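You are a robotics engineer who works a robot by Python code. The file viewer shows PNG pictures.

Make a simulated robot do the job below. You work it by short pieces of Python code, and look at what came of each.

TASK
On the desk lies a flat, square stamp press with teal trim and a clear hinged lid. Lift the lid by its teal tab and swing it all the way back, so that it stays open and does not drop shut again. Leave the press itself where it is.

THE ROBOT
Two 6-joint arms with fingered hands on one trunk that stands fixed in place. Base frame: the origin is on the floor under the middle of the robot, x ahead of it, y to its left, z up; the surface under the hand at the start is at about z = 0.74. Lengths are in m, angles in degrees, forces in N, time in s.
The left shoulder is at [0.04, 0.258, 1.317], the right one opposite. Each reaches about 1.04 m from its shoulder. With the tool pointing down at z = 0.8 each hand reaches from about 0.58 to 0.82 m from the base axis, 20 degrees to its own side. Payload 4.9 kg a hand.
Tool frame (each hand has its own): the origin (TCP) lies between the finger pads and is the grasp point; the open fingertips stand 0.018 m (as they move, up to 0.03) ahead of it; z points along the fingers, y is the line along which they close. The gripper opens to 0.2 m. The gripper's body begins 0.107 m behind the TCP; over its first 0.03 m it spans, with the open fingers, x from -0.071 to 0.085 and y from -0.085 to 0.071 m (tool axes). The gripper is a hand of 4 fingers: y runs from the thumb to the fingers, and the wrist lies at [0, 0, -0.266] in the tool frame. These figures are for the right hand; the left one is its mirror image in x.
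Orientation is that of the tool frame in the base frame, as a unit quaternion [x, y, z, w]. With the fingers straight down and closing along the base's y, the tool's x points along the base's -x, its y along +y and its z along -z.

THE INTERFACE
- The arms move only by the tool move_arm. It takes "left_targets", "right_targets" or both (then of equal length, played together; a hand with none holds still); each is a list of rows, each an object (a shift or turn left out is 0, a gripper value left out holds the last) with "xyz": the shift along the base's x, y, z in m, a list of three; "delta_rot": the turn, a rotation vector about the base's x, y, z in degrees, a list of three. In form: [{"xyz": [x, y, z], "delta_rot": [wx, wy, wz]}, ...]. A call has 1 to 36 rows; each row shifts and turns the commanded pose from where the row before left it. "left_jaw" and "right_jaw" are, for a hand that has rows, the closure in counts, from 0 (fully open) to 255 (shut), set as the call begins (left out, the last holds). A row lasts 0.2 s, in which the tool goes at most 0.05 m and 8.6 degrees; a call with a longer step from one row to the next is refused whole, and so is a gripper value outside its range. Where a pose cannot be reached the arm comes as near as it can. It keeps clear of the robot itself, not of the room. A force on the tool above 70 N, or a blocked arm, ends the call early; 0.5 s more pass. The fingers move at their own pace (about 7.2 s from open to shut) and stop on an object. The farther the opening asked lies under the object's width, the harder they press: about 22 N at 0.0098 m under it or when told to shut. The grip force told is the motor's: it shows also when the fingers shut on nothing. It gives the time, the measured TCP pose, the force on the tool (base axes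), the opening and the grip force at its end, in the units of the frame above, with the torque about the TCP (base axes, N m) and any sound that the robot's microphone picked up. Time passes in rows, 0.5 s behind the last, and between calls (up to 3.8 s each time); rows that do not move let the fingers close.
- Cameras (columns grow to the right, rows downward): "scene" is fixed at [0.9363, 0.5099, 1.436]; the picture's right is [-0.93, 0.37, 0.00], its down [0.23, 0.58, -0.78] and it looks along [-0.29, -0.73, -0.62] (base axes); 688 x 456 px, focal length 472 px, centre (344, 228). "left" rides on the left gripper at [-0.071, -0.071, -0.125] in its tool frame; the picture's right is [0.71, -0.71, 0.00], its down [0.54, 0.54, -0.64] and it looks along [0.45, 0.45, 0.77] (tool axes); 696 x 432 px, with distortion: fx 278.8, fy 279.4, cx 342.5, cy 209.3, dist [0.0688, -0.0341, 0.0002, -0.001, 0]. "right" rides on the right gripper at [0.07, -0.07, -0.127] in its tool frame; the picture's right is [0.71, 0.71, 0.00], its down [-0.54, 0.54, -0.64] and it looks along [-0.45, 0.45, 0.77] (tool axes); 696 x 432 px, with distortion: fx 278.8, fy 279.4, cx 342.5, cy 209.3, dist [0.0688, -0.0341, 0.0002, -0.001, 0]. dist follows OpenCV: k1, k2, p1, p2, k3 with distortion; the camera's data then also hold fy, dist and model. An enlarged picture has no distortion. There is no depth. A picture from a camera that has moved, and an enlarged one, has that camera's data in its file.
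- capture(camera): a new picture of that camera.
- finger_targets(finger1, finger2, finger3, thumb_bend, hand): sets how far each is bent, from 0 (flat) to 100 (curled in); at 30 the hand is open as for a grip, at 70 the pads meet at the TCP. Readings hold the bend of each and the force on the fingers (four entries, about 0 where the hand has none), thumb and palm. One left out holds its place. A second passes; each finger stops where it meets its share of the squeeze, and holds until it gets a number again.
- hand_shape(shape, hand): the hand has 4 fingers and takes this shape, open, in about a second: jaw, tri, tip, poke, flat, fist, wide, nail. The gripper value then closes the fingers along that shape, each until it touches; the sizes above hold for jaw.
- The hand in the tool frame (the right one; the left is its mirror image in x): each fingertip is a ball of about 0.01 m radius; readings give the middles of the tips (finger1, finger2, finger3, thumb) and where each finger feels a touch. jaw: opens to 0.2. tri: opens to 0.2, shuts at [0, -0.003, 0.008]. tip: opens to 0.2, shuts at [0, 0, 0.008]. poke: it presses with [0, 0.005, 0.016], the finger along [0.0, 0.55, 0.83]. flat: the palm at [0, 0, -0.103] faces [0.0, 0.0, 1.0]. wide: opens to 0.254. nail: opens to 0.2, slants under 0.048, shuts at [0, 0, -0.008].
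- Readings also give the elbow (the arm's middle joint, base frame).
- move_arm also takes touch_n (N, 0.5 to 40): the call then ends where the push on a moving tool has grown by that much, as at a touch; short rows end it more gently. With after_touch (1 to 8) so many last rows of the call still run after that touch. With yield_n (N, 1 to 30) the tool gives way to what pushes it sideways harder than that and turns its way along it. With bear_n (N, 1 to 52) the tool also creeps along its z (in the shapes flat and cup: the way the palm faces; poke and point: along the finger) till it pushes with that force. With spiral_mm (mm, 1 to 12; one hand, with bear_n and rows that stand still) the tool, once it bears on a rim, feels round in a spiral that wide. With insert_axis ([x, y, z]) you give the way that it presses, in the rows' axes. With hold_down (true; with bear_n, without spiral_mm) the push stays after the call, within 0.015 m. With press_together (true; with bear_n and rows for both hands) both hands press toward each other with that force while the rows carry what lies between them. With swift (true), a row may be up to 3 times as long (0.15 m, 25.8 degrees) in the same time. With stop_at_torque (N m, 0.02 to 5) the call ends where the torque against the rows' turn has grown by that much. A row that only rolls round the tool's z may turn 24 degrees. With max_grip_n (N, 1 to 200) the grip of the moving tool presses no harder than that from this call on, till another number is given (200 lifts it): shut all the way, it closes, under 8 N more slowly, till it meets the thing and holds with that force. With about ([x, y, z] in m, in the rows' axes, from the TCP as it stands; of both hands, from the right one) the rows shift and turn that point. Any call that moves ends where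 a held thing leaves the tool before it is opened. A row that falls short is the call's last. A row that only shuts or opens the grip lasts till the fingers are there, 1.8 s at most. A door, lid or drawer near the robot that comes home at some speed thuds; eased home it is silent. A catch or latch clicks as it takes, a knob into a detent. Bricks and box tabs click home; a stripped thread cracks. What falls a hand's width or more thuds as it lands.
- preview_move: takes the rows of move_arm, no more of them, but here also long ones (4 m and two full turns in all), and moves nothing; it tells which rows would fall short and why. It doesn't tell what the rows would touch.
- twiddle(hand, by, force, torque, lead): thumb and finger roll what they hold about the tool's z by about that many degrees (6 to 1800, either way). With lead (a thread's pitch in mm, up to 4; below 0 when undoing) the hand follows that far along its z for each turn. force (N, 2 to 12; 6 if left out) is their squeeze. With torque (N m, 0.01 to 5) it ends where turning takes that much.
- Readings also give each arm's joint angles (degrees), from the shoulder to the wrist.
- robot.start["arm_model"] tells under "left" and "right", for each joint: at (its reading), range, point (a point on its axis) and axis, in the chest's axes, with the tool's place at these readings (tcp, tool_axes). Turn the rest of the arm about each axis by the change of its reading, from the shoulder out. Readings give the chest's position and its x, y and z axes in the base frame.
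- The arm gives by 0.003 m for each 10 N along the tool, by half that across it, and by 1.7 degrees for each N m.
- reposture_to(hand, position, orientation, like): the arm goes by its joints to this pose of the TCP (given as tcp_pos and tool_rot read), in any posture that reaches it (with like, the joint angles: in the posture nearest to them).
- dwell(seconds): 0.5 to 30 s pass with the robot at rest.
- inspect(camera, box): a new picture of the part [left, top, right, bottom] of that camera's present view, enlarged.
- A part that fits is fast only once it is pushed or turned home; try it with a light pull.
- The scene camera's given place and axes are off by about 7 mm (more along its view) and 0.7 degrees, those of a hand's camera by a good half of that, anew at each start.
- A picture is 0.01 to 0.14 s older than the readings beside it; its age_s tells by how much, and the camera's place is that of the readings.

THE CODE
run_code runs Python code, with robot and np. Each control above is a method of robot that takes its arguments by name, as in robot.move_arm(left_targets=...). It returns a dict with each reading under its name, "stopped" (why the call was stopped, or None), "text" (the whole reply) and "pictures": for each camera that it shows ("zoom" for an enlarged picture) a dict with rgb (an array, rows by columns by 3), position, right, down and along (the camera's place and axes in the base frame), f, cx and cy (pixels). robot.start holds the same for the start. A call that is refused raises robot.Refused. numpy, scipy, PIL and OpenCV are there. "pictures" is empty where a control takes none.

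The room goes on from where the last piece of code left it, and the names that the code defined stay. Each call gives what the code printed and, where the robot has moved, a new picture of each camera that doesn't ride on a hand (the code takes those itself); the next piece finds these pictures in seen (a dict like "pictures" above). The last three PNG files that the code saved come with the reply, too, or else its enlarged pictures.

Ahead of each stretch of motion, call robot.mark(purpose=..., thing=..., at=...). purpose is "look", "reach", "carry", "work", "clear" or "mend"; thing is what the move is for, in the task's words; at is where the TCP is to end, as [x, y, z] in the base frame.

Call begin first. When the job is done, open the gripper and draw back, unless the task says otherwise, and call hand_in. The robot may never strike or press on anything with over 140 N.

Request:
begin()

```text
The code runs in /workdir/runs/start0.
t: 0.0
left_tcp_pos: [0.7373, 0.2573, 0.8937]
left_tool_rot: [0.0, 1.0, -0.001, 0.0]
left_wrist_force: [0.0, -0.3, 0.0]
left_torque: [-0.01, -0.02, 0.01]
left_width: 0.1996
left_finger_force: 0.1
left_shape: jaw
left_bend: [30.0, 30.0, 30.0, 30.0]
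left_finger forces: [0.0, 0.0, 0.0, 0.1, 0.0, 0.0]
left_fingertips: [[-0.1099, -0.0002, 0.0073], [-0.0005, 0.1106, 0.0075], [0.1104, 0.0004, 0.0077], [0.0007, -0.1107, 0.0085]]
left_joint angles: [48.7, 0.0, 0.0, 55.3, 132.5, 130.9, -137.6]
left_elbow: [0.3415, 0.2589, 1.0941]
right_tcp_pos: [0.4868, -0.5539, 1.0533]
right_tool_rot: [0.259, 0.966, -0.002, 0.001]
right_wrist_force: [-0.1, 0.6, -0.4]
right_torque: [-0.03, 0.01, -0.01]
right_width: 0.2
right_finger_force: 0.1
right_shape: jaw
right_bend: [30.0, 30.0, 30.0, 30.0]
right_finger forces: [0.0, 0.0, 0.1, 0.0, 0.0, 0.0]
right_fingertips: [[0.1083, -0.0007, 0.0068], [-0.0003, 0.1089, 0.0079], [-0.1082, -0.0001, 0.0082], [0.0, -0.1102, 0.0078]]
right_joint angles: [16.5, 67.1, 0.0, 102.2, 127.8, -143.8, 8.9]
right_elbow: [0.1144, -0.6017, 1.1855]
chest position: [-0.0004, 0.0001, 1.3172]
chest axes: [[1.0, 0.0, 0.0], [0.0, 1.0, 0.0], [0.0, 0.0, 1.0]]
at 0 s; pictures: scene
```

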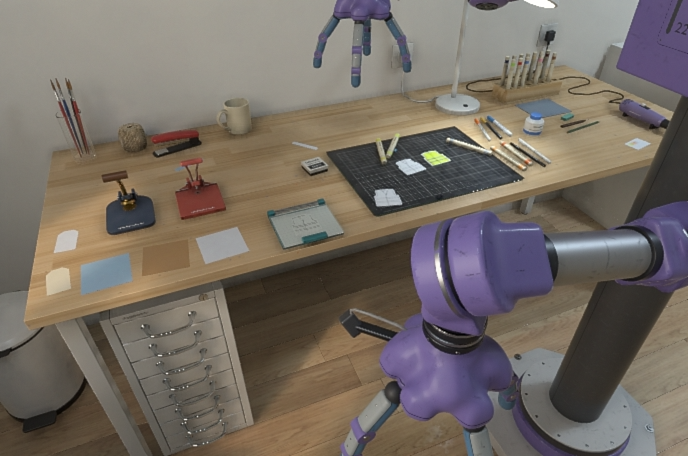

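```python
from PIL import Image
import json
print({k:v for k,v in robot.start.items() if k not in ('pictures','text')})
r=robot.inspect(camera='scene', box=[250,180,360,260])
z=r['pictures']['zoom']
print({k:v for k,v in z.items() if k!='rgb'}, z['rgb'].shape)
Image.fromarray(z['rgb']).save('z1.png')
zs=z
for c in ['right','left']:
    r=robot.capture(camera=c)
    p=r['pictures'][c]
    print({k:v for k,v in p.items() if k!='rgb'})
    Image.fromarray(p['rgb']).save(c+'.png')
    globals()['p0_'+c]=p
```

```text
{'stopped': None, 't': 0.0, 'left_tcp_pos': [0.7373, 0.2573, 0.8937], 'left_tool_rot': [0.0, 1.0, -0.001, 0.0], 'left_wrist_force': [0.0, -0.3, 0.0], 'left_torque': [-0.01, -0.02, 0.01], 'left_width': 0.1996, 'left_finger_force': 0.1, 'left_shape': 'jaw', 'left_bend': [30.0, 30.0, 30.0, 30.0], 'left_finger forces': [0.0, 0.0, 0.0, 0.1, 0.0, 0.0], 'left_fingertips': [[-0.1099, -0.0002, 0.0073], [-0.0005, 0.1106, 0.0075], [0.1104, 0.0004, 0.0077], [0.0007, -0.1107, 0.0085]], 'left_joint angles': [48.7, 0.0, 0.0, 55.3, 132.5, 130.9, -137.6], 'left_elbow': [0.3415, 0.2589, 1.0941], 'right_tcp_pos': [0.4868, -0.5539, 1.0533], 'right_tool_rot': [0.259, 0.966, -0.002, 0.001], 'right_wrist_force': [-0.1, 0.6, -0.4], 'right_torque': [-0.03, 0.01, -0.01], 'right_width': 0.2, 'right_finger_force': 0.1, 'right_shape': 'jaw', 'right_bend': [30.0, 30.0, 30.0, 30.0], 'right_finger forces': [0.0, 0.0, 0.1, 0.0, 0.0, 0.0], 'right_fingertips': [[0.1083, -0.0007, 0.0068], [-0.0003, 0.1089, 0.0079], [-0.1082, -0.0001, 0.0082], [0.0, -0.1102, 0.0078]], 'right_joint angles': [16.5, 67.1, 0.0, 102.2, 127.8, -143.8, 8.9], 'right_elbow': [0.1144, -0.6017, 1.1855], 'chest position': [-0.0004, 0.0001, 1.3172], 'chest axes': [[1.0, 0.0, 0.0], [0.0, 1.0, 0.0], [0.0, 0.0, 1.0]], 'arm_model':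 {'left': {'at': [48.65, 0.01, 0.0, 55.33, 132.46, 130.91, -137.55], 'range': [[-66.0, 170.0], [-23.0, 147.0], [0.0, 0.0], [2.0, 144.0], [-164.0, 164.0], [-164.0, 164.0], [-172.0, 172.0]], 'point': [[0.04, 0.1817, 0.0], [0.04, 0.2581, 0.0], [0.124, 0.2581, -0.074], [0.3418, 0.2582, -0.2219], [0.4732, 0.2582, -0.2229], [0.7357, 0.2583, -0.1575], [0.7358, 0.2582, -0.2125]], 'axis': [[0.0, -1.0, 0.0], [0.6606, 0.0, 0.7507], [0.0, 0.0, 0.0], [0.0002, -1.0, -0.0002], [-0.9704, -0.0001, -0.2417], [-0.6398, 0.5844, 0.4991], [-0.0009, 0.001, 1.0]], 'slides': [False, False, False, False, False, False, False], 'tcp': [0.736, 0.258, -0.4233], 'tool_axes': [[-1.0, -0.0008, -0.0009], [-0.0008, 1.0, -0.001], [0.0009, -0.001, -1.0]]}, 'right': {'at': [16.46, 67.11, 0.0, 102.21, 127.79, -143.81, 8.92], 'range': [[-66.0, 170.0], [-23.0, 147.0], [0.0, 0.0], [2.0, 144.0], [-164.0, 164.0], [-164.0, 164.0], [-172.0, 172.0]], 'point': [[0.04, -0.1817, 0.0], [0.04, -0.2581, 0.0], [0.0523, -0.3613, -0.0418], [0.1126, -0.6019, -0.1299], [0.2391, -0.6066, -0.0946], [0.4863, -0.5539, 0.0017], [0.4864, -0.5539, -0.0533]], 'axis': [[0.0, -1.0, 0.0], [-0.959, 0.0, -0.2834], [0.0, 0.0, 0.0], [-0.2611, -0.389, 0.8835], [0.914, 0.1949, 0.3559], [0.8082, -0.3123, -0.4992], [0.001, -0.0003, -1.0]], 'slides': [False, False, False, False, False, False, False], 'tcp': [0.4866, -0.5539, -0.264], 'tool_axes': [[-0.8656, 0.5008, -0.001], [0.5008, 0.8656, 0.0003], [0.001, -0.0003, -1.0]]}}}
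{'position': array([0.9363, 0.5099, 1.436 ]), 'right': array([-0.9275,  0.3738,  0.    ]), 'down': array([ 0.2318,  0.5752, -0.7845]), 'along': array([-0.2932, -0.7277, -0.6201]), 'f': 2689.8, 'cx': 566.3, 'cy': 273.6, 'age_s': 0.034} (456, 688, 3)
{'position': array([ 0.3929, -0.5783,  1.181 ]), 'right': array([-2.586e-01,  9.659e-01, -3.000e-04]), 'down': array([0.7388, 0.198 , 0.6442]), 'along': array([ 0.6223,  0.1663, -0.7649]), 'f': 278.8, 'cx': 342.5, 'cy': 209.3, 'fy': 279.4, 'dist': array([ 0.0688, -0.0341,  0.0002, -0.001 ,  0.    ]), 'model': 'radial', 'age_s': 0.036}
{'position': array([0.8082, 0.1868, 1.0188]), 'right': array([-7.058e-01, -7.084e-01, -7.000e-04]), 'down': array([-0.5434,  0.5408,  0.6421]), 'along': array([-0.4544,  0.4536, -0.7666]), 'f': 278.8, 'cx': 342.5, 'cy': 209.3, 'fy': 279.4, 'dist': array([ 0.0688, -0.0341,  0.0002, -0.001 ,  0.    ]), 'model': 'radial', 'age_s': 0.023}
at 0 s; pictures: z1.png, right.png, left.png
```

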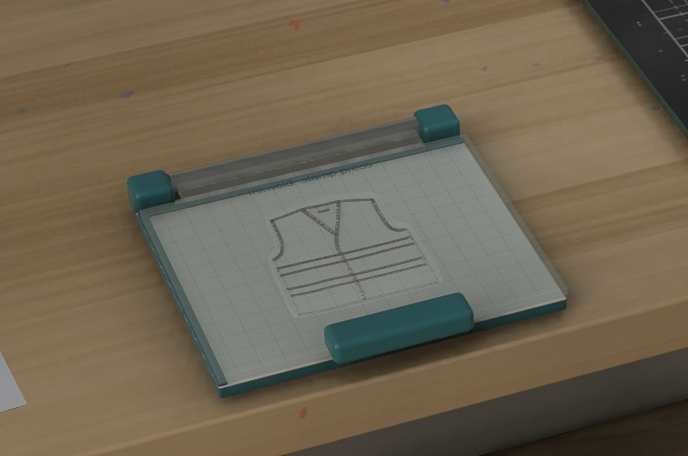

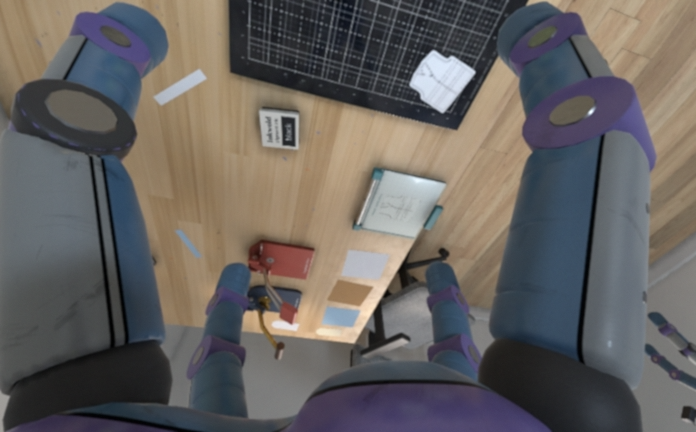

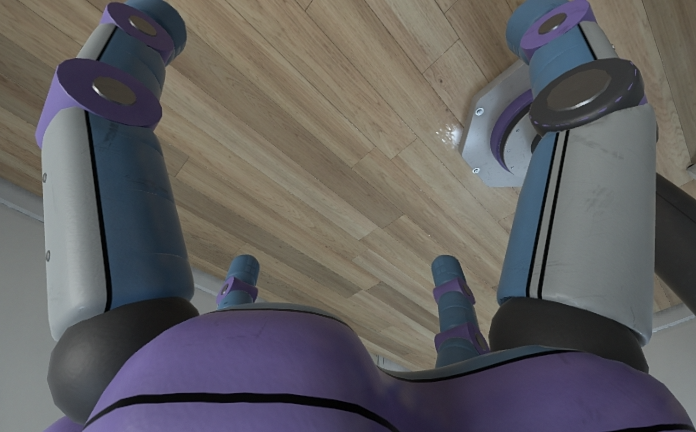

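```python
r=robot.inspect(camera='right', box=[335,160,465,245])
zr=r['pictures']['zoom']
print({k:v for k,v in zr.items() if k!='rgb'}, zr['rgb'].shape)
Image.fromarray(zr['rgb']).resize((zr['rgb'].shape[1]*2,zr['rgb'].shape[0]*2),Image.LANCZOS).save('z2.png')
Image.fromarray(zs['rgb']).resize((zs['rgb'].shape[1]*2,zs['rgb'].shape[0]*2),Image.LANCZOS).save('z1.png')
r=robot.inspect(camera='scene', box=[180,110,440,282])
zw=r['pictures']['zoom']
Image.fromarray(zw['rgb']).resize((zw['rgb'].shape[1]*2,zw['rgb'].shape[0]*2),Image.LANCZOS).save('z3.png')
```

```text
{'position': array([ 0.3929, -0.5783,  1.181 ]), 'right': array([-2.586e-01,  9.659e-01, -3.000e-04]), 'down': array([0.7388, 0.198 , 0.6442]), 'along': array([ 0.6223,  0.1663, -0.7649]), 'f': 1430.8, 'cx': 56.1, 'cy': 251.6, 'age_s': 0.036} (434, 696, 3)
at 0 s; pictures: z2.png, z1.png, z3.png
```

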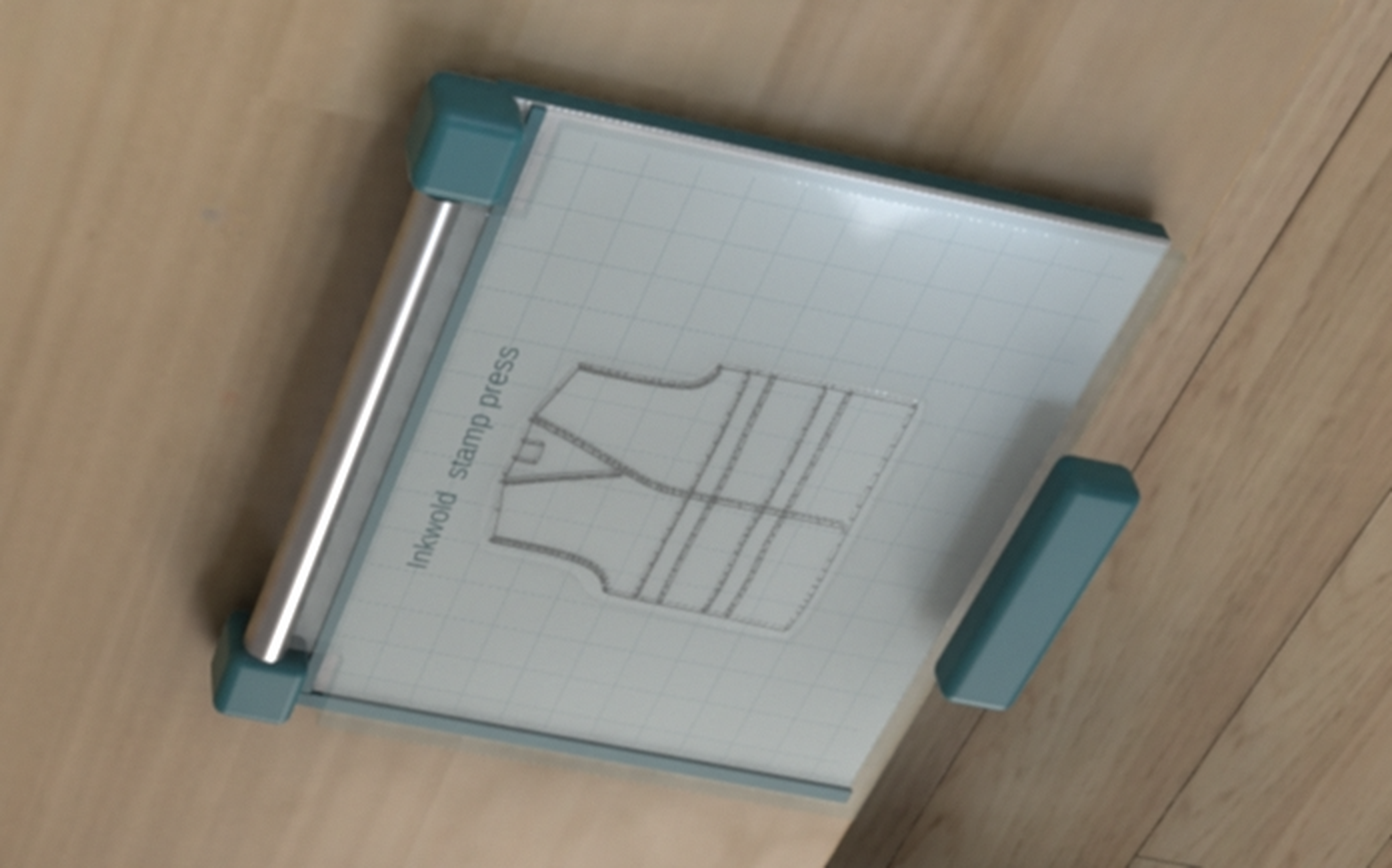

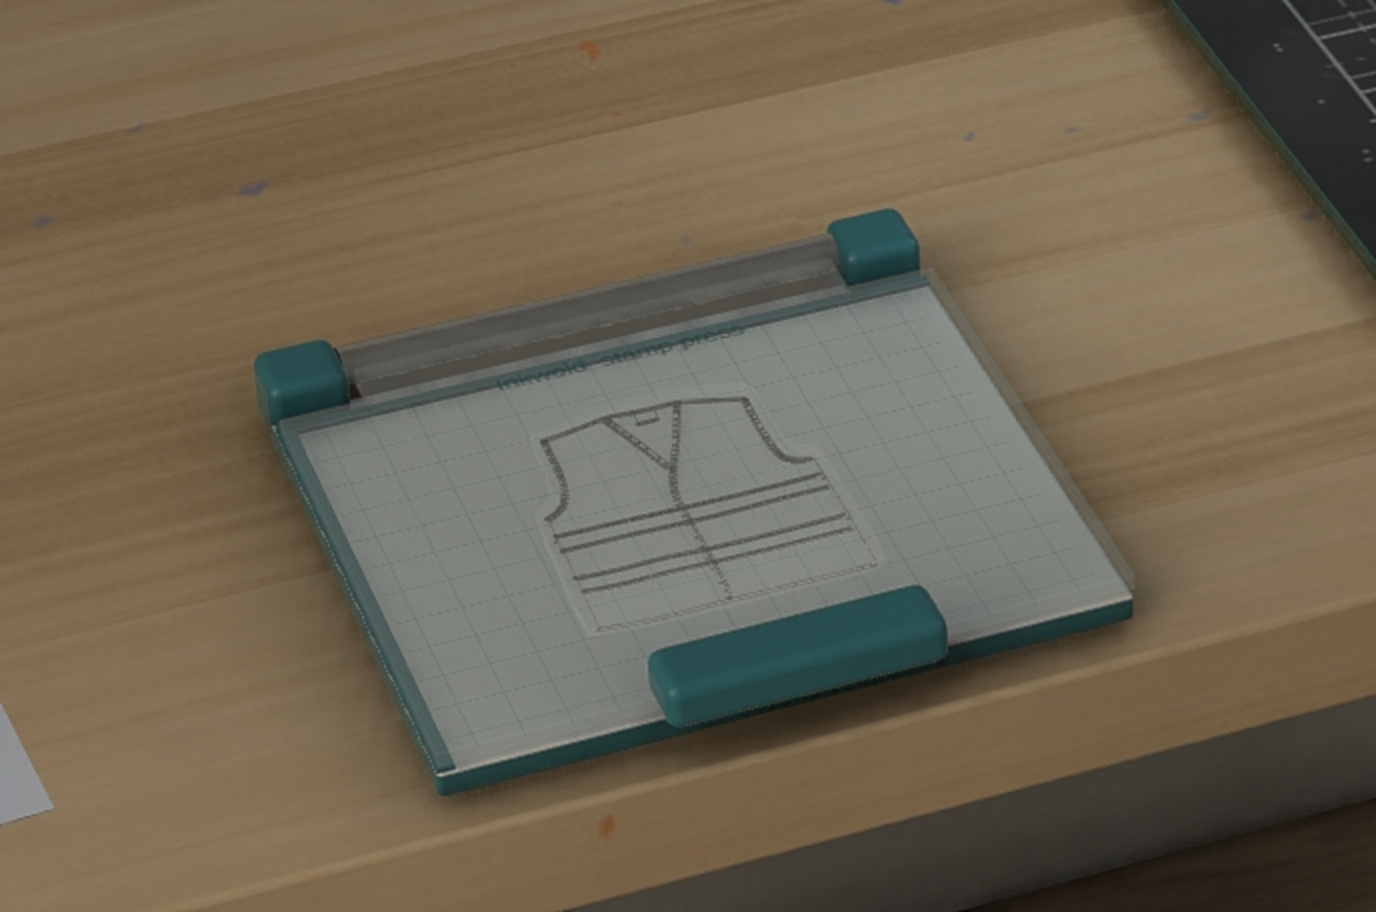

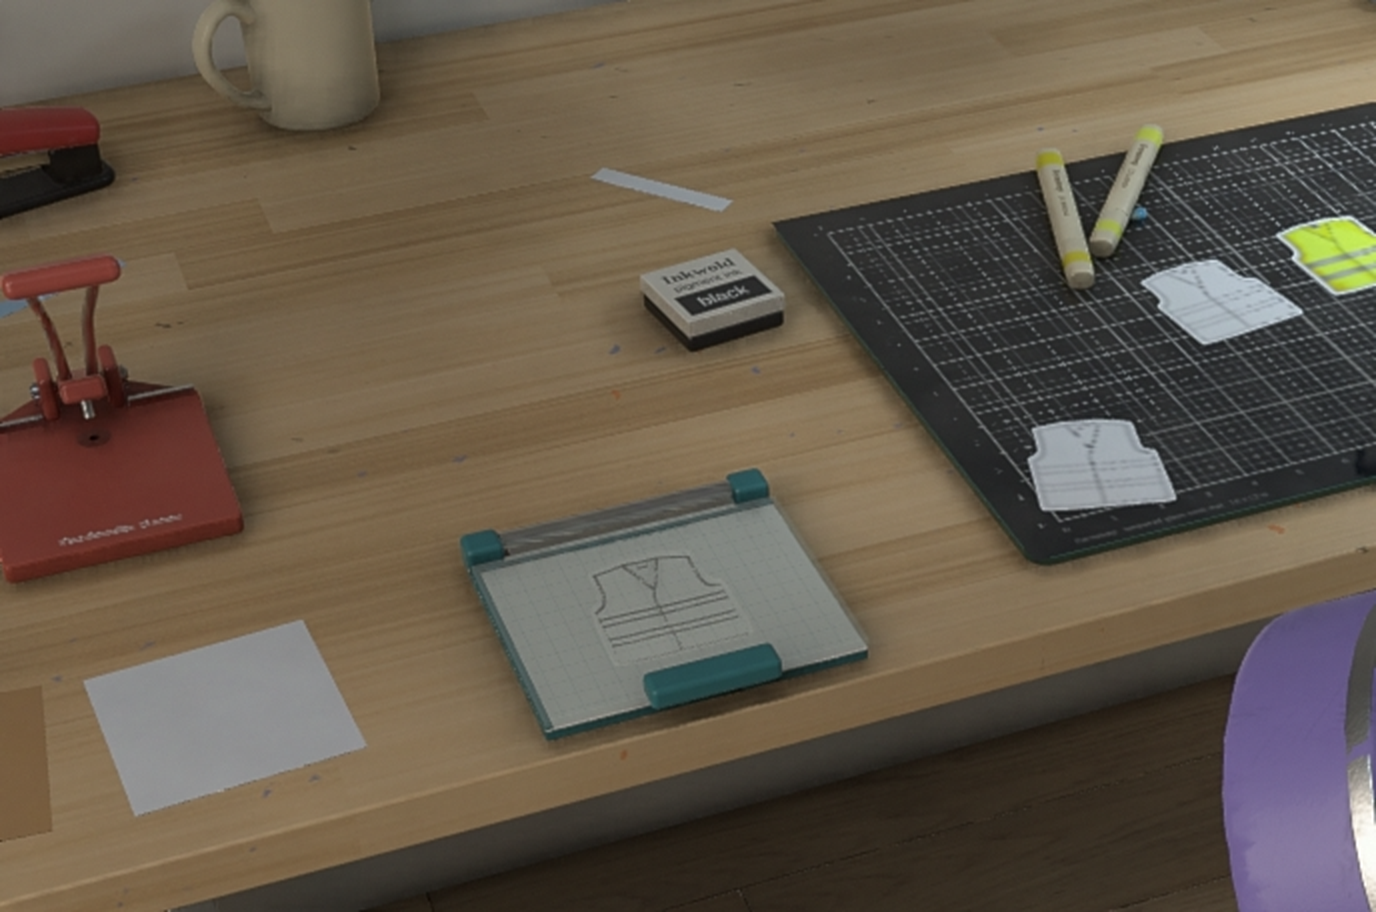

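```python
def ray(p,u,v,s=1):
    u=(u+0.5)/s-0.5; v=(v+0.5)/s-0.5
    d=np.array(p['along'])+np.array(p['right'])*(u-p['cx'])/p['f']+np.array(p['down'])*(v-p['cy'])/p.get('fy',p['f'])
    return np.array(p['position']), d/np.linalg.norm(d)
def tri(rs):
    A=np.zeros((3,3));b=np.zeros(3)
    for o,d in rs:
        M=np.eye(3)-np.outer(d,d);A+=M;b+=M@o
    x=np.linalg.solve(A,b)
    return x,[np.linalg.norm(np.cross(x-o,d)) for o,d in rs]
def onz(p,u,v,z,s=1):
    o,d=ray(p,u,v,s); return o+d*(z-o[2])/d[2]
def proj(p,X,s=1):
    q=np.array(X)-p['position']; zz=q@p['along']
    return (np.array([p['cx']+p['f']*(q@p['right'])/zz, p['cy']+p.get('fy',p['f'])*(q@p['down'])/zz])+0.5)*s-0.5
np.set_printoptions(precision=4,suppress=True)
C={'shL':((542,440),(492,540)),'shR':((745,398),(581,366)),'bL':((597,630),(790,630)),'bR':((877,566),(917,405)),'V':((671,468),(625,468)),
'base-x top':((1132,598),(1168,240)),'base-x bot':((1131,617),(1160,224)),'rail+x':((446,768),(851,793)),
'blk+x top':((295,362),(262,697)),'blk-x top':((872,230),(470,160)),'tabtop':((797,634),(1042,600)),
'tab top front +x':((672,685),(1003,706)),'tab top front -x':((943,622),(1137,497)),'tab top back -x':((922,587),(1085,492)),'tab top back +x':((652,652),(952,698)),
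'text I':((499,386),(418,567)),'text s':((744,329),(510,349))}
for k,(a,b) in C.items():
    x,e=tri([ray(zs,*a,2),ray(zr,*b,2)]);print(k,x,np.round(e,4))
```

```text
shL [ 0.7216 -0.401   0.743 ] [0.0158 0.0158]
shR [ 0.6768 -0.3989  0.7422] [0.0158 0.0158]
bL [ 0.7301 -0.3335  0.7427] [0.015 0.015]
bR [ 0.6703 -0.3322  0.7413] [0.0153 0.0153]
V [ 0.6989 -0.3815  0.7417] [0.0154 0.0154]
base-x top [ 0.6248 -0.3024  0.7393] [0.0147 0.0147]
base-x bot [ 0.6248 -0.3025  0.7342] [0.0146 0.0146]
rail+x [ 0.7707 -0.3022  0.7435] [0.0145 0.0145]
blk+x top [ 0.7651 -0.4364  0.7532] [0.0159 0.0159]
blk-x top [ 0.6336 -0.4373  0.7501] [0.0159 0.0159]
tabtop [ 0.6984 -0.297   0.7581] [0.0144 0.0144]
tab top front +x [ 0.7264 -0.2917  0.7583] [0.0145 0.0145]
tab top front -x [ 0.6703 -0.2903  0.757 ] [0.0147 0.0147]
tab top back -x [ 0.6707 -0.3014  0.7582] [0.0148 0.0148]
tab top back +x [ 0.7268 -0.3029  0.7585] [0.0145 0.0145]
text I [ 0.7265 -0.4154  0.7495] [0.0161 0.0161]
text s [ 0.6716 -0.4155  0.7485] [0.0164 0.0164]
at 0 s; pictures: none, as the robot has not moved
```

```python
def zoom(cam,box,name,s=2):
    r=robot.inspect(camera=cam, box=box); z=r['pictures']['zoom']
    Image.fromarray(z['rgb']).resize((z['rgb'].shape[1]*s,z['rgb'].shape[0]*s),Image.LANCZOS).save(name)
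    return z
from scipy.spatial.transform import Rotation as R
zh=zoom('scene',[290,0,440,100],'a.png')
zl=zoom('scene',[320,300,556,456],'b.png')
S=robot.start
for h,zz in (('right',zh),('left',zl)):
    Rm=R.from_quat(S[h+'_tool_rot']).as_matrix()
    for t in S[h+'_fingertips']:
        X=np.array(S[h+'_tcp_pos'])+Rm@np.array(t)
        print(h,X,proj(zz,X,2))
zb=zoom('scene',[488,323,688,456],'c.png')
```

```text
right [ 0.3927 -0.5004  1.0462] [976.3039 559.9355]
right [ 0.5415 -0.4598  1.045 ] [511.7192 694.0396]
right [ 0.5804 -0.6082  1.0454] [170.9219 524.8528]
right [ 0.4317 -0.6494  1.0459] [618.0074 413.0558]
left [0.8472 0.2571 0.8864] [ 81.2579 907.0414]
left [0.7378 0.3679 0.886 ] [ 857.7478 1246.1172]
left [0.6269 0.2577 0.886 ] [1002.1298  543.0688]
left [0.7366 0.1466 0.8854] [345.147  314.7287]
at 0 s; pictures: a.png, b.png, c.png
```

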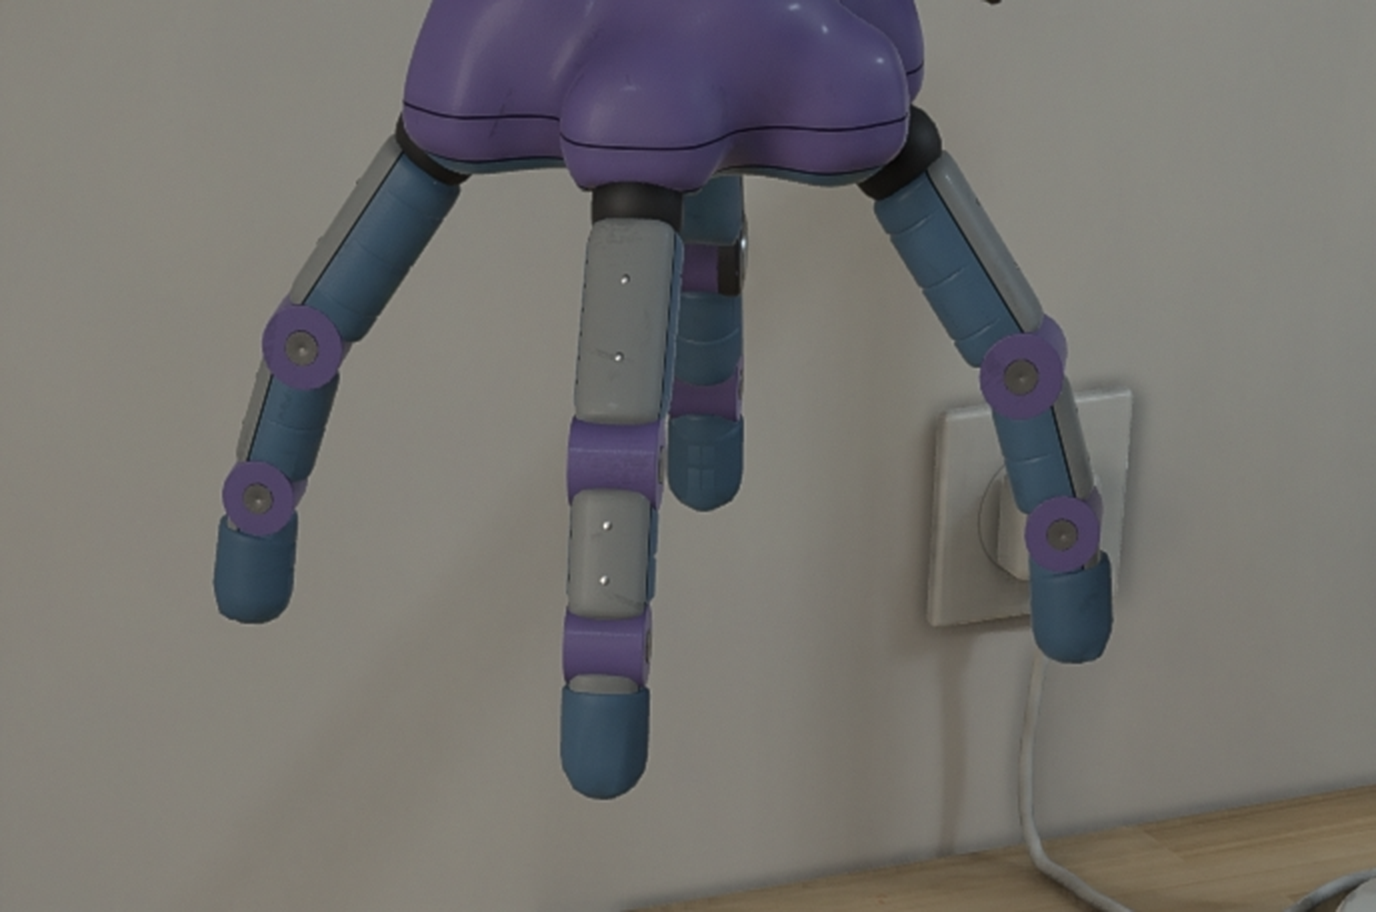

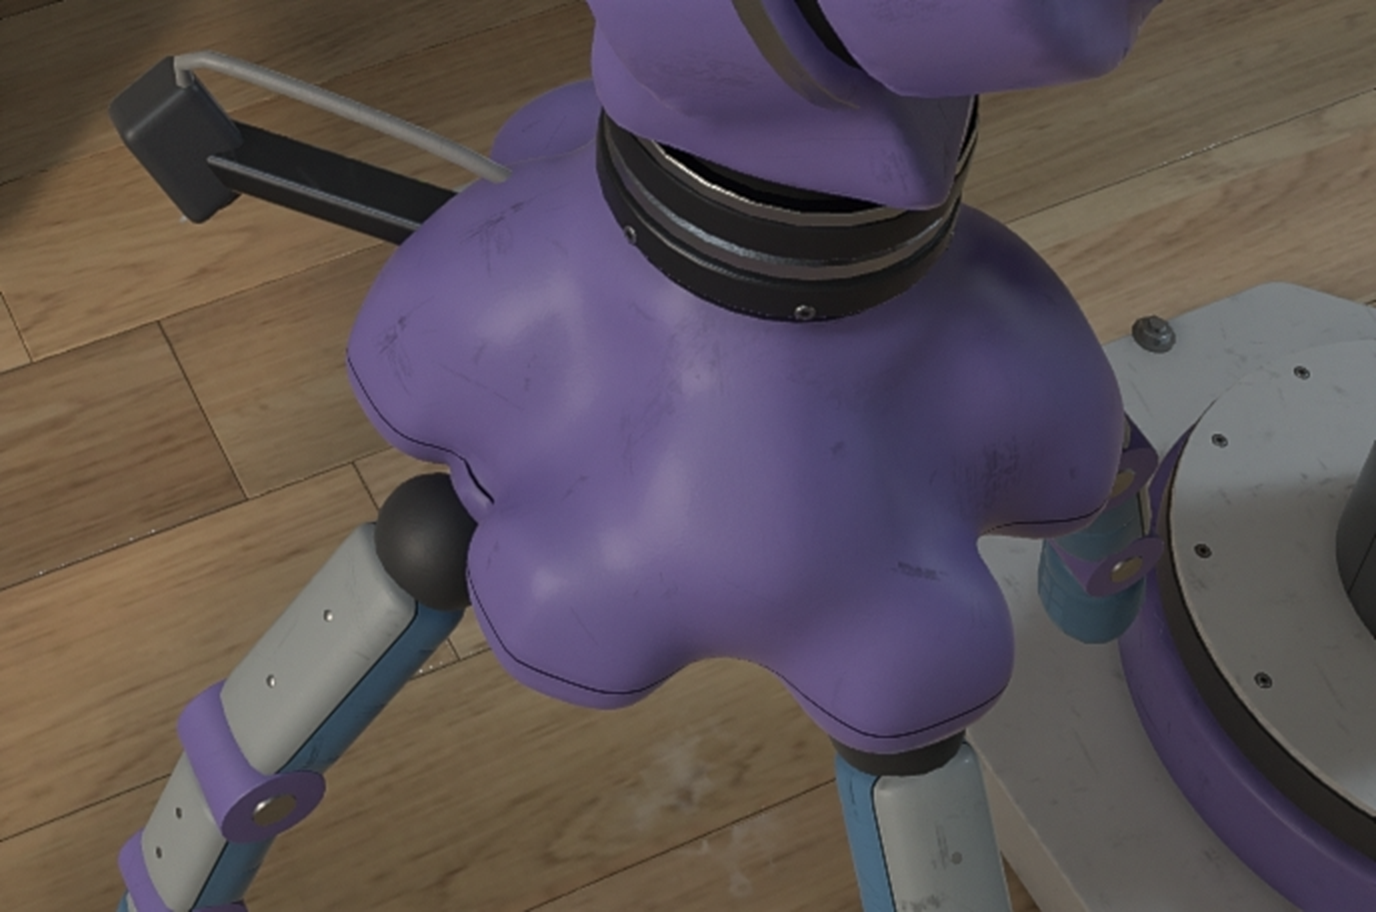

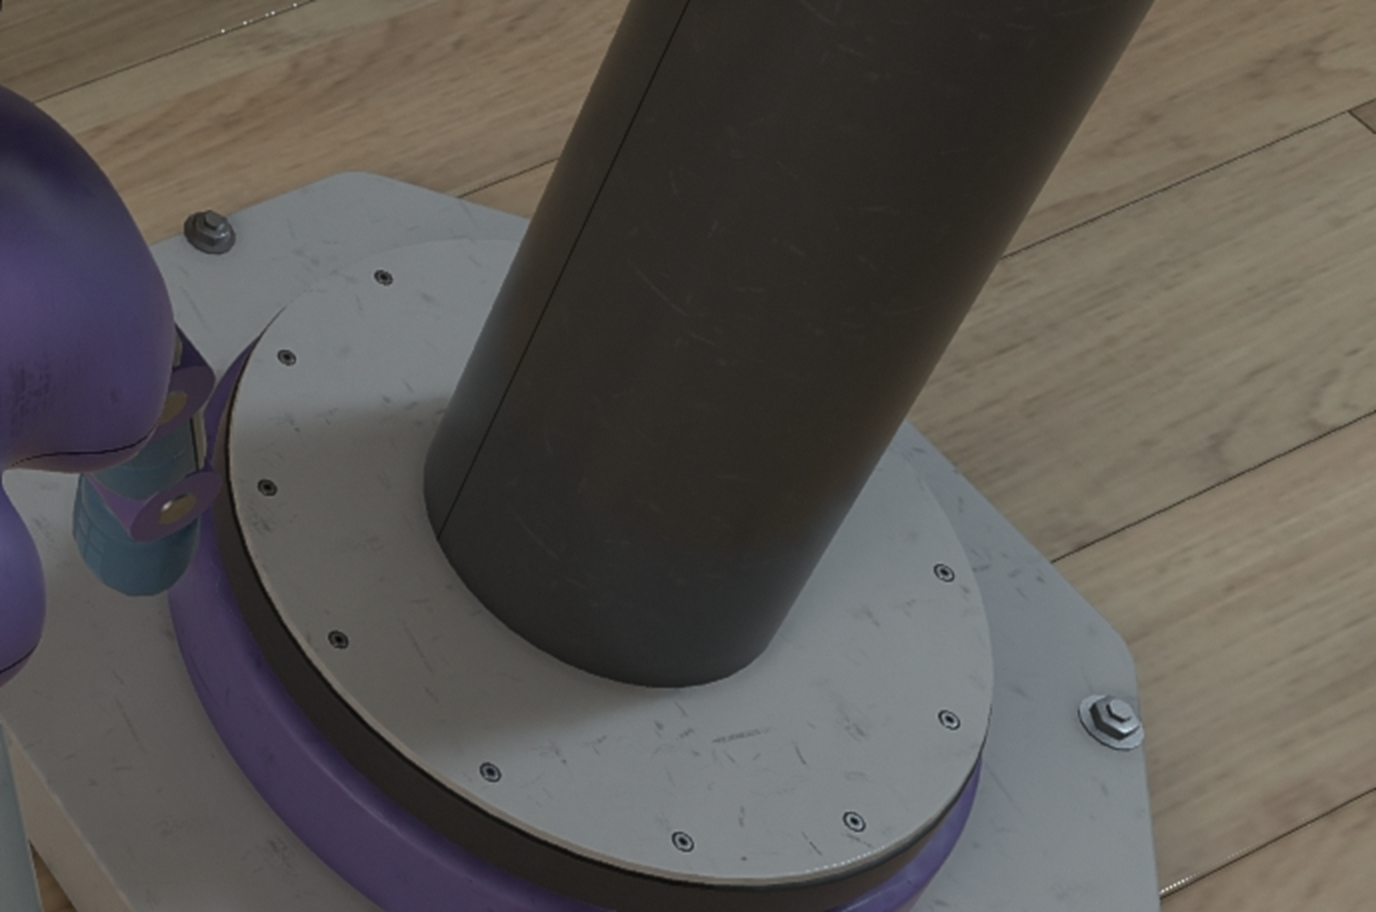

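```python
from scipy.optimize import least_squares
def corr(p,c):
    # correction in the camera's own axes
    A=np.stack([p['right'],p['down'],p['along']],1)
    q=dict(p); q['position']=np.array(p['position'])+A@c[:3]
    B=A@R.from_rotvec(c[3:6]).as_matrix()
    q['right'],q['down'],q['along']=B[:,0],B[:,1],B[:,2]
    return q
def tips(S,h):
    Rm=R.from_quat(S[h+'_tool_rot']).as_matrix()
    return [np.array(S[h+'_tcp_pos'])+Rm@np.array(t) for t in S[h+'_fingertips']]
tr=tips(S,'right'); tl=tips(S,'left')
known=[('s',zh,tr[0],(1072,622)),('s',zh,tr[1],(604,755)),('s',zh,tr[2],(254,583)),('s',zh,tr[3],(706,473)),('s',zl,tl[2],(1092,590))]
obs={k:[('s',zs,a),('r',zr,b)] for k,(a,b) in C.items() if k in ('shL','shR','bL','bR','V','base-x top','text I','text s','rail+x')}
def fit():
    def res(c):
        cs={'s':c[:6],'r':c[6:]}
        out=list(c[:3]/np.array([.007,.007,.01]))+list(c[3:6]/np.radians(.7))+list(c[6:9]/.004)+list(c[9:]/np.radians(.4))
        for cam,p,X,uv in known:
            o,d=ray(corr(p,cs[cam]),*uv,2); out+=list(np.cross(X-o,d)/.0012)
        for k,l in obs.items():
            rs=[ray(corr(p,cs[cam]),*uv,2) for cam,p,uv in l]
            x,_=tri(rs)
            for o,d in rs: out+=list(np.cross(x-o,d)/.0008)
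        return np.array(out)
    s=least_squares(res,np.zeros(12),x_scale=.01)
    print('cost',s.cost,'scene',s.x[:3],np.degrees(s.x[3:6]),'hand',s.x[6:9],np.degrees(s.x[9:]))
    return {'s':s.x[:6],'r':s.x[6:]}
cs=fit()
for k,(a,b) in C.items():
    x,e=tri([ray(corr(zs,cs['s']),*a,2),ray(corr(zr,cs['r']),*b,2)]);print(k,x,np.round(e,4))
zt=zoom('scene',[294,222,334,249],'a.png')
zt2=zoom('right',[405,195,465,235],'b.png')
zt3=zoom('right',[345,163,415,240],'c.png')
```

```text
cost 6.212423684297732 scene [-0.0087  0.0007  0.0033] [ 0.7952 -0.7578 -0.0074] hand [ 0.0019 -0.0019 -0.0005] [0.0932 0.0719 0.1923]
shL [ 0.7288 -0.4081  0.7506] [0. 0.]
shR [ 0.6836 -0.4065  0.7506] [0. 0.]
bL [ 0.7366 -0.341   0.7503] [0.0002 0.0002]
bR [ 0.6764 -0.3407  0.7498] [0.0002 0.0002]
V [ 0.7057 -0.3891  0.7497] [0.0002 0.0002]
base-x top [ 0.6305 -0.3122  0.7485] [0. 0.]
base-x bot [ 0.6306 -0.3123  0.7434] [0.0002 0.0002]
rail+x [ 0.7772 -0.3094  0.7505] [0.0003 0.0003]
blk+x top [ 0.7731 -0.4427  0.76  ] [0.0001 0.0001]
blk-x top [ 0.6406 -0.445   0.7592] [0.0002 0.0002]
tabtop [ 0.7045 -0.3053  0.7659] [0.0004 0.0004]
tab top front +x [ 0.7326 -0.2996  0.7657] [0.0002 0.0002]
tab top front -x [ 0.6761 -0.2993  0.7651] [0. 0.]
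tab top back -x [ 0.6767 -0.3102  0.7663] [0. 0.]
tab top back +x [ 0.7331 -0.3107  0.7659] [0.0003 0.0003]
text I [ 0.7339 -0.4222  0.7569] [0.0002 0.0002]
text s [ 0.6785 -0.423   0.7569] [0.0004 0.0004]
at 0 s; pictures: a.png, b.png, c.png
```

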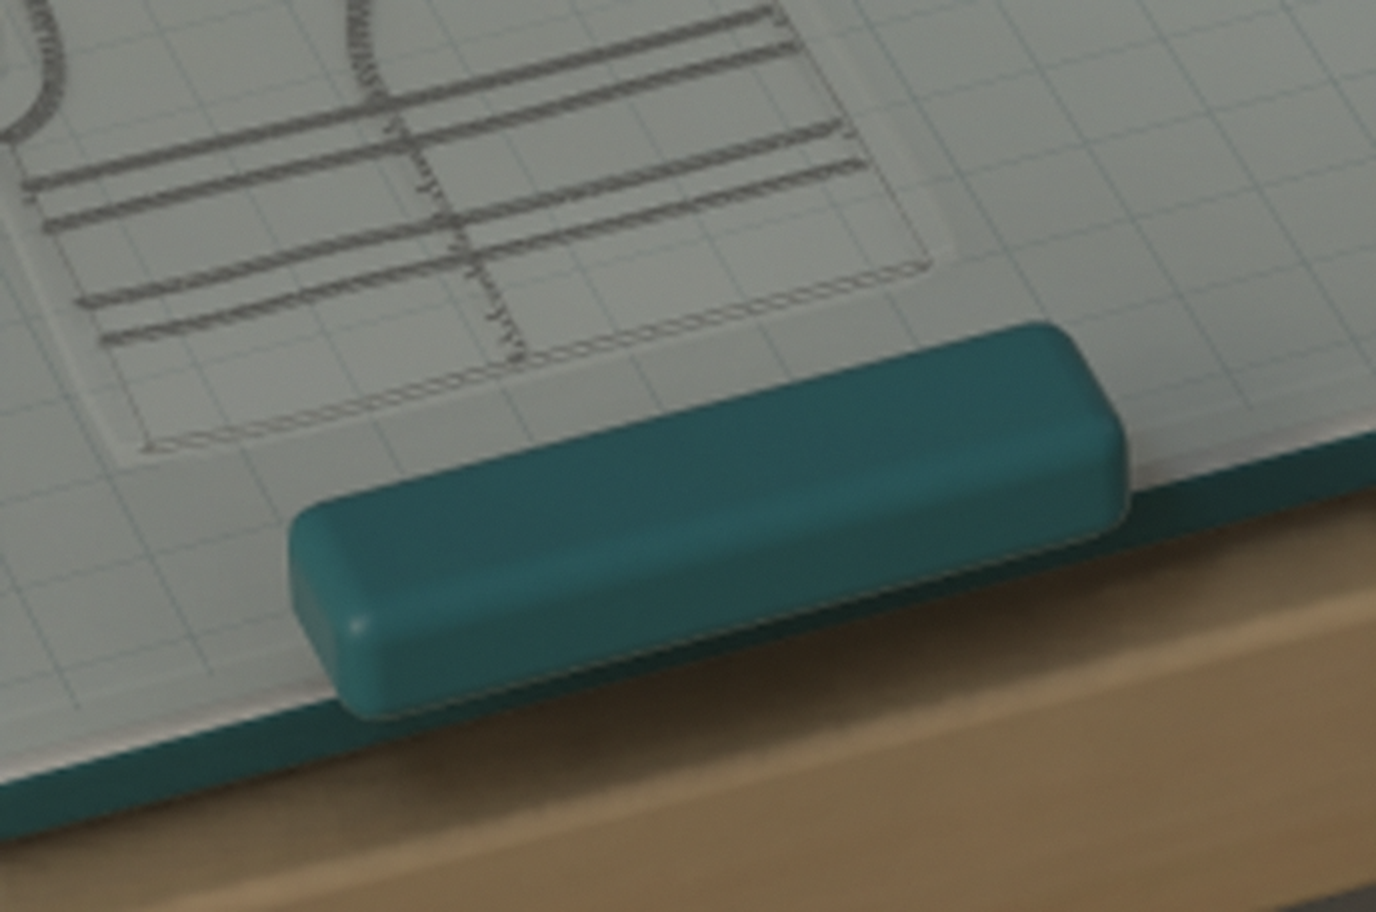

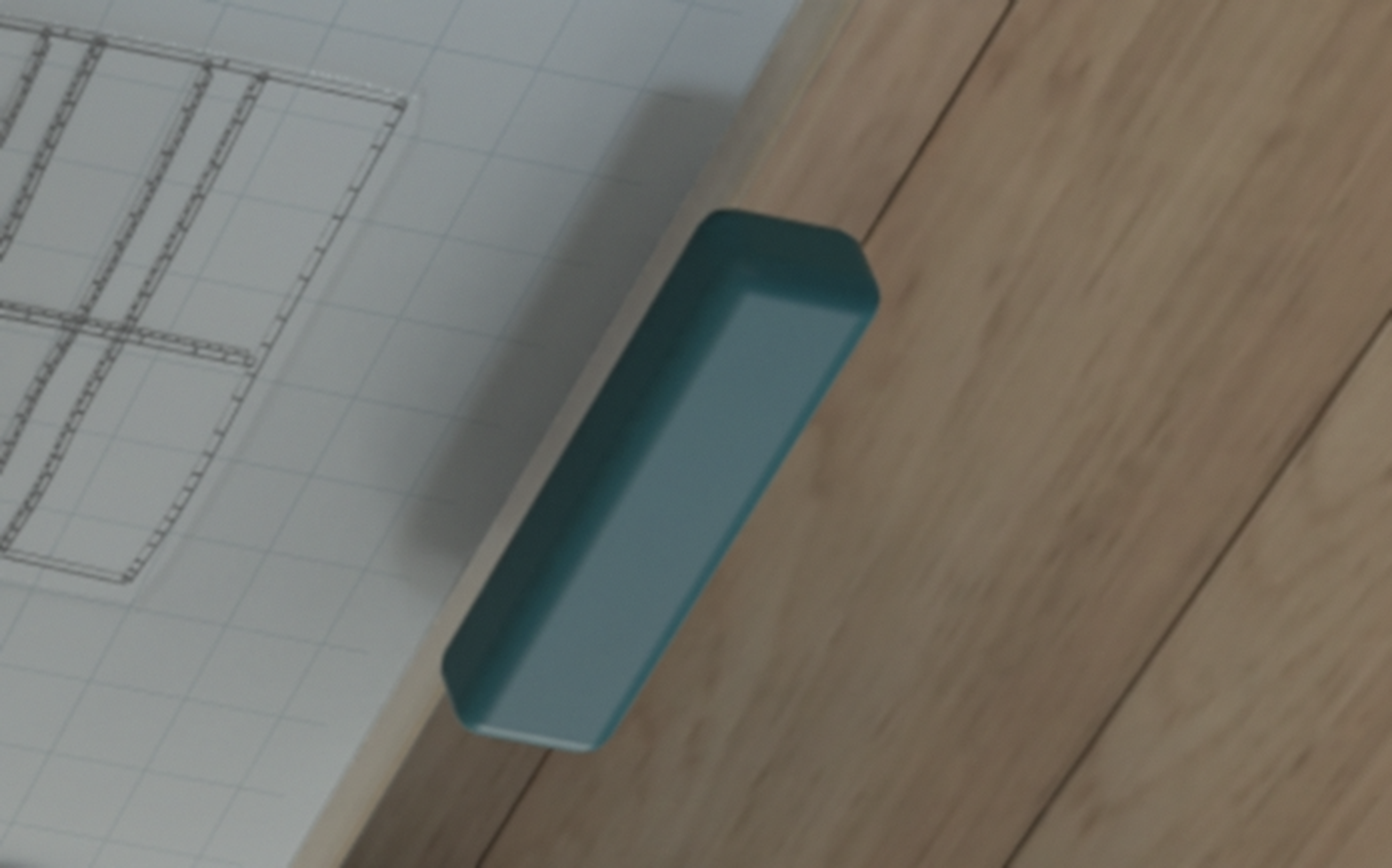

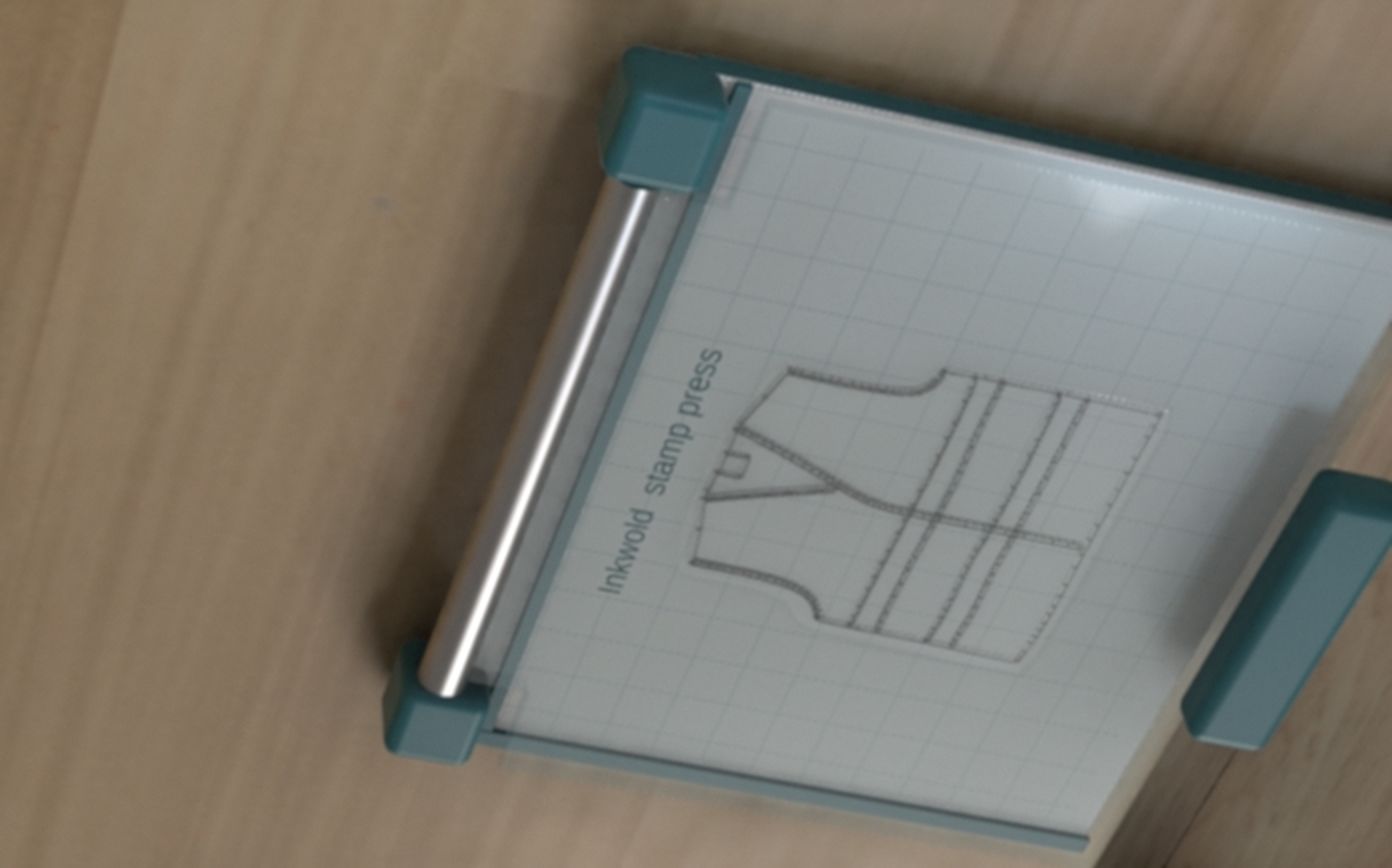

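```python
zwc=corr(zw,cs['s'])
for k,uv in {'ink front':(692,349),'ink left':(645,305),'ink right':(783,323),'mug':(322,128),'red corner':(243,530),'red back':(200,400),'strip':(595,177),'mat':(1035,563),'mat2':(775,223),'edge':(700,725)}.items():
    print(k,onz(zwc,*uv,0.742,2))
robot.mark(purpose='reach',thing='teal tab of the stamp press lid',at=[0.675,-0.302,0.772])
r=robot.hand_shape(shape='tip',hand='right')
def show(r):
    print('stopped',r['stopped'],'t',r['t'])
    for k in r:
        if k.startswith('right_') or 'sound' in k: print(' ',k,r[k])
show(r)
r=robot.finger_targets(finger2=42,thumb_bend=66,hand='right')
show(r)
last=r
zh2=zoom('scene',[290,0,440,100],'a.png')
p=robot.capture(camera='right')['pictures']['right']; Image.fromarray(p['rgb']).resize((1392,864),Image.LANCZOS).save('b.png')
```

```text
ink front [ 0.6201 -0.5962  0.742 ]
ink left [ 0.6295 -0.6498  0.742 ]
ink right [ 0.5661 -0.6033  0.742 ]
mug [ 0.7501 -0.9311  0.742 ]
red corner [ 0.8721 -0.5186  0.742 ]
red back [ 0.872  -0.6439  0.742 ]
strip [ 0.6124 -0.8048  0.742 ]
mat [ 0.5309 -0.3519  0.742 ]
mat2 [ 0.5324 -0.7108  0.742 ]
edge [ 0.7143 -0.2976  0.742 ]
stopped None t 0.9
  right_tcp_pos [0.4868, -0.5539, 1.0533]
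  right_tool_rot [0.259, 0.966, -0.002, 0.001]
  right_wrist_force [0.2, -0.6, 1.3]
  right_torque [-0.04, -0.02, 0.01]
  right_width 0.2
  right_finger_force 0.1
  right_shape tip
  right_bend [0.0, 30.0, 0.0, 30.0]
  right_finger forces [0.0, 0.0, 0.0, 0.1, 0.0, 0.0]
  right_fingertips [[0.1426, 0.0006, -0.0113], [-0.0003, 0.1089, 0.0079], [-0.1428, 0.0, -0.0109], [0.0, -0.1102, 0.0078]]
  right_joint angles [16.5, 67.1, 0.0, 102.2, 127.8, -143.8, 8.9]
  right_elbow [0.1144, -0.6017, 1.1855]
stopped None t 2.2
  right_tcp_pos [0.4868, -0.5539, 1.0533]
  right_tool_rot [0.26, 0.966, 0.0, 0.001]
  right_wrist_force [-0.1, 0.5, 0.3]
  right_mean force [0.1, 0.25, -0.07]
  right_torque [0.01, 0.0, 0.02]
  right_width 0.1386
  right_finger_force 0.0
  right_shape fingers
  right_bend [0.0, 37.0, 0.0, 62.0]
  right_finger forces [0.0, 0.0, 0.1, 0.0, 0.0, 0.0]
  right_fingertips [[0.1454, 0.0001, -0.0129], [-0.0002, 0.0905, 0.0106], [-0.1446, 0.0, -0.0132], [-0.0002, -0.0418, 0.0132]]
  right_joint angles [16.5, 67.1, 0.0, 102.2, 127.8, -143.8, 8.9]
  right_elbow [0.1144, -0.6017, 1.1855]
at 2 s; pictures: scene, a.png, b.png
```

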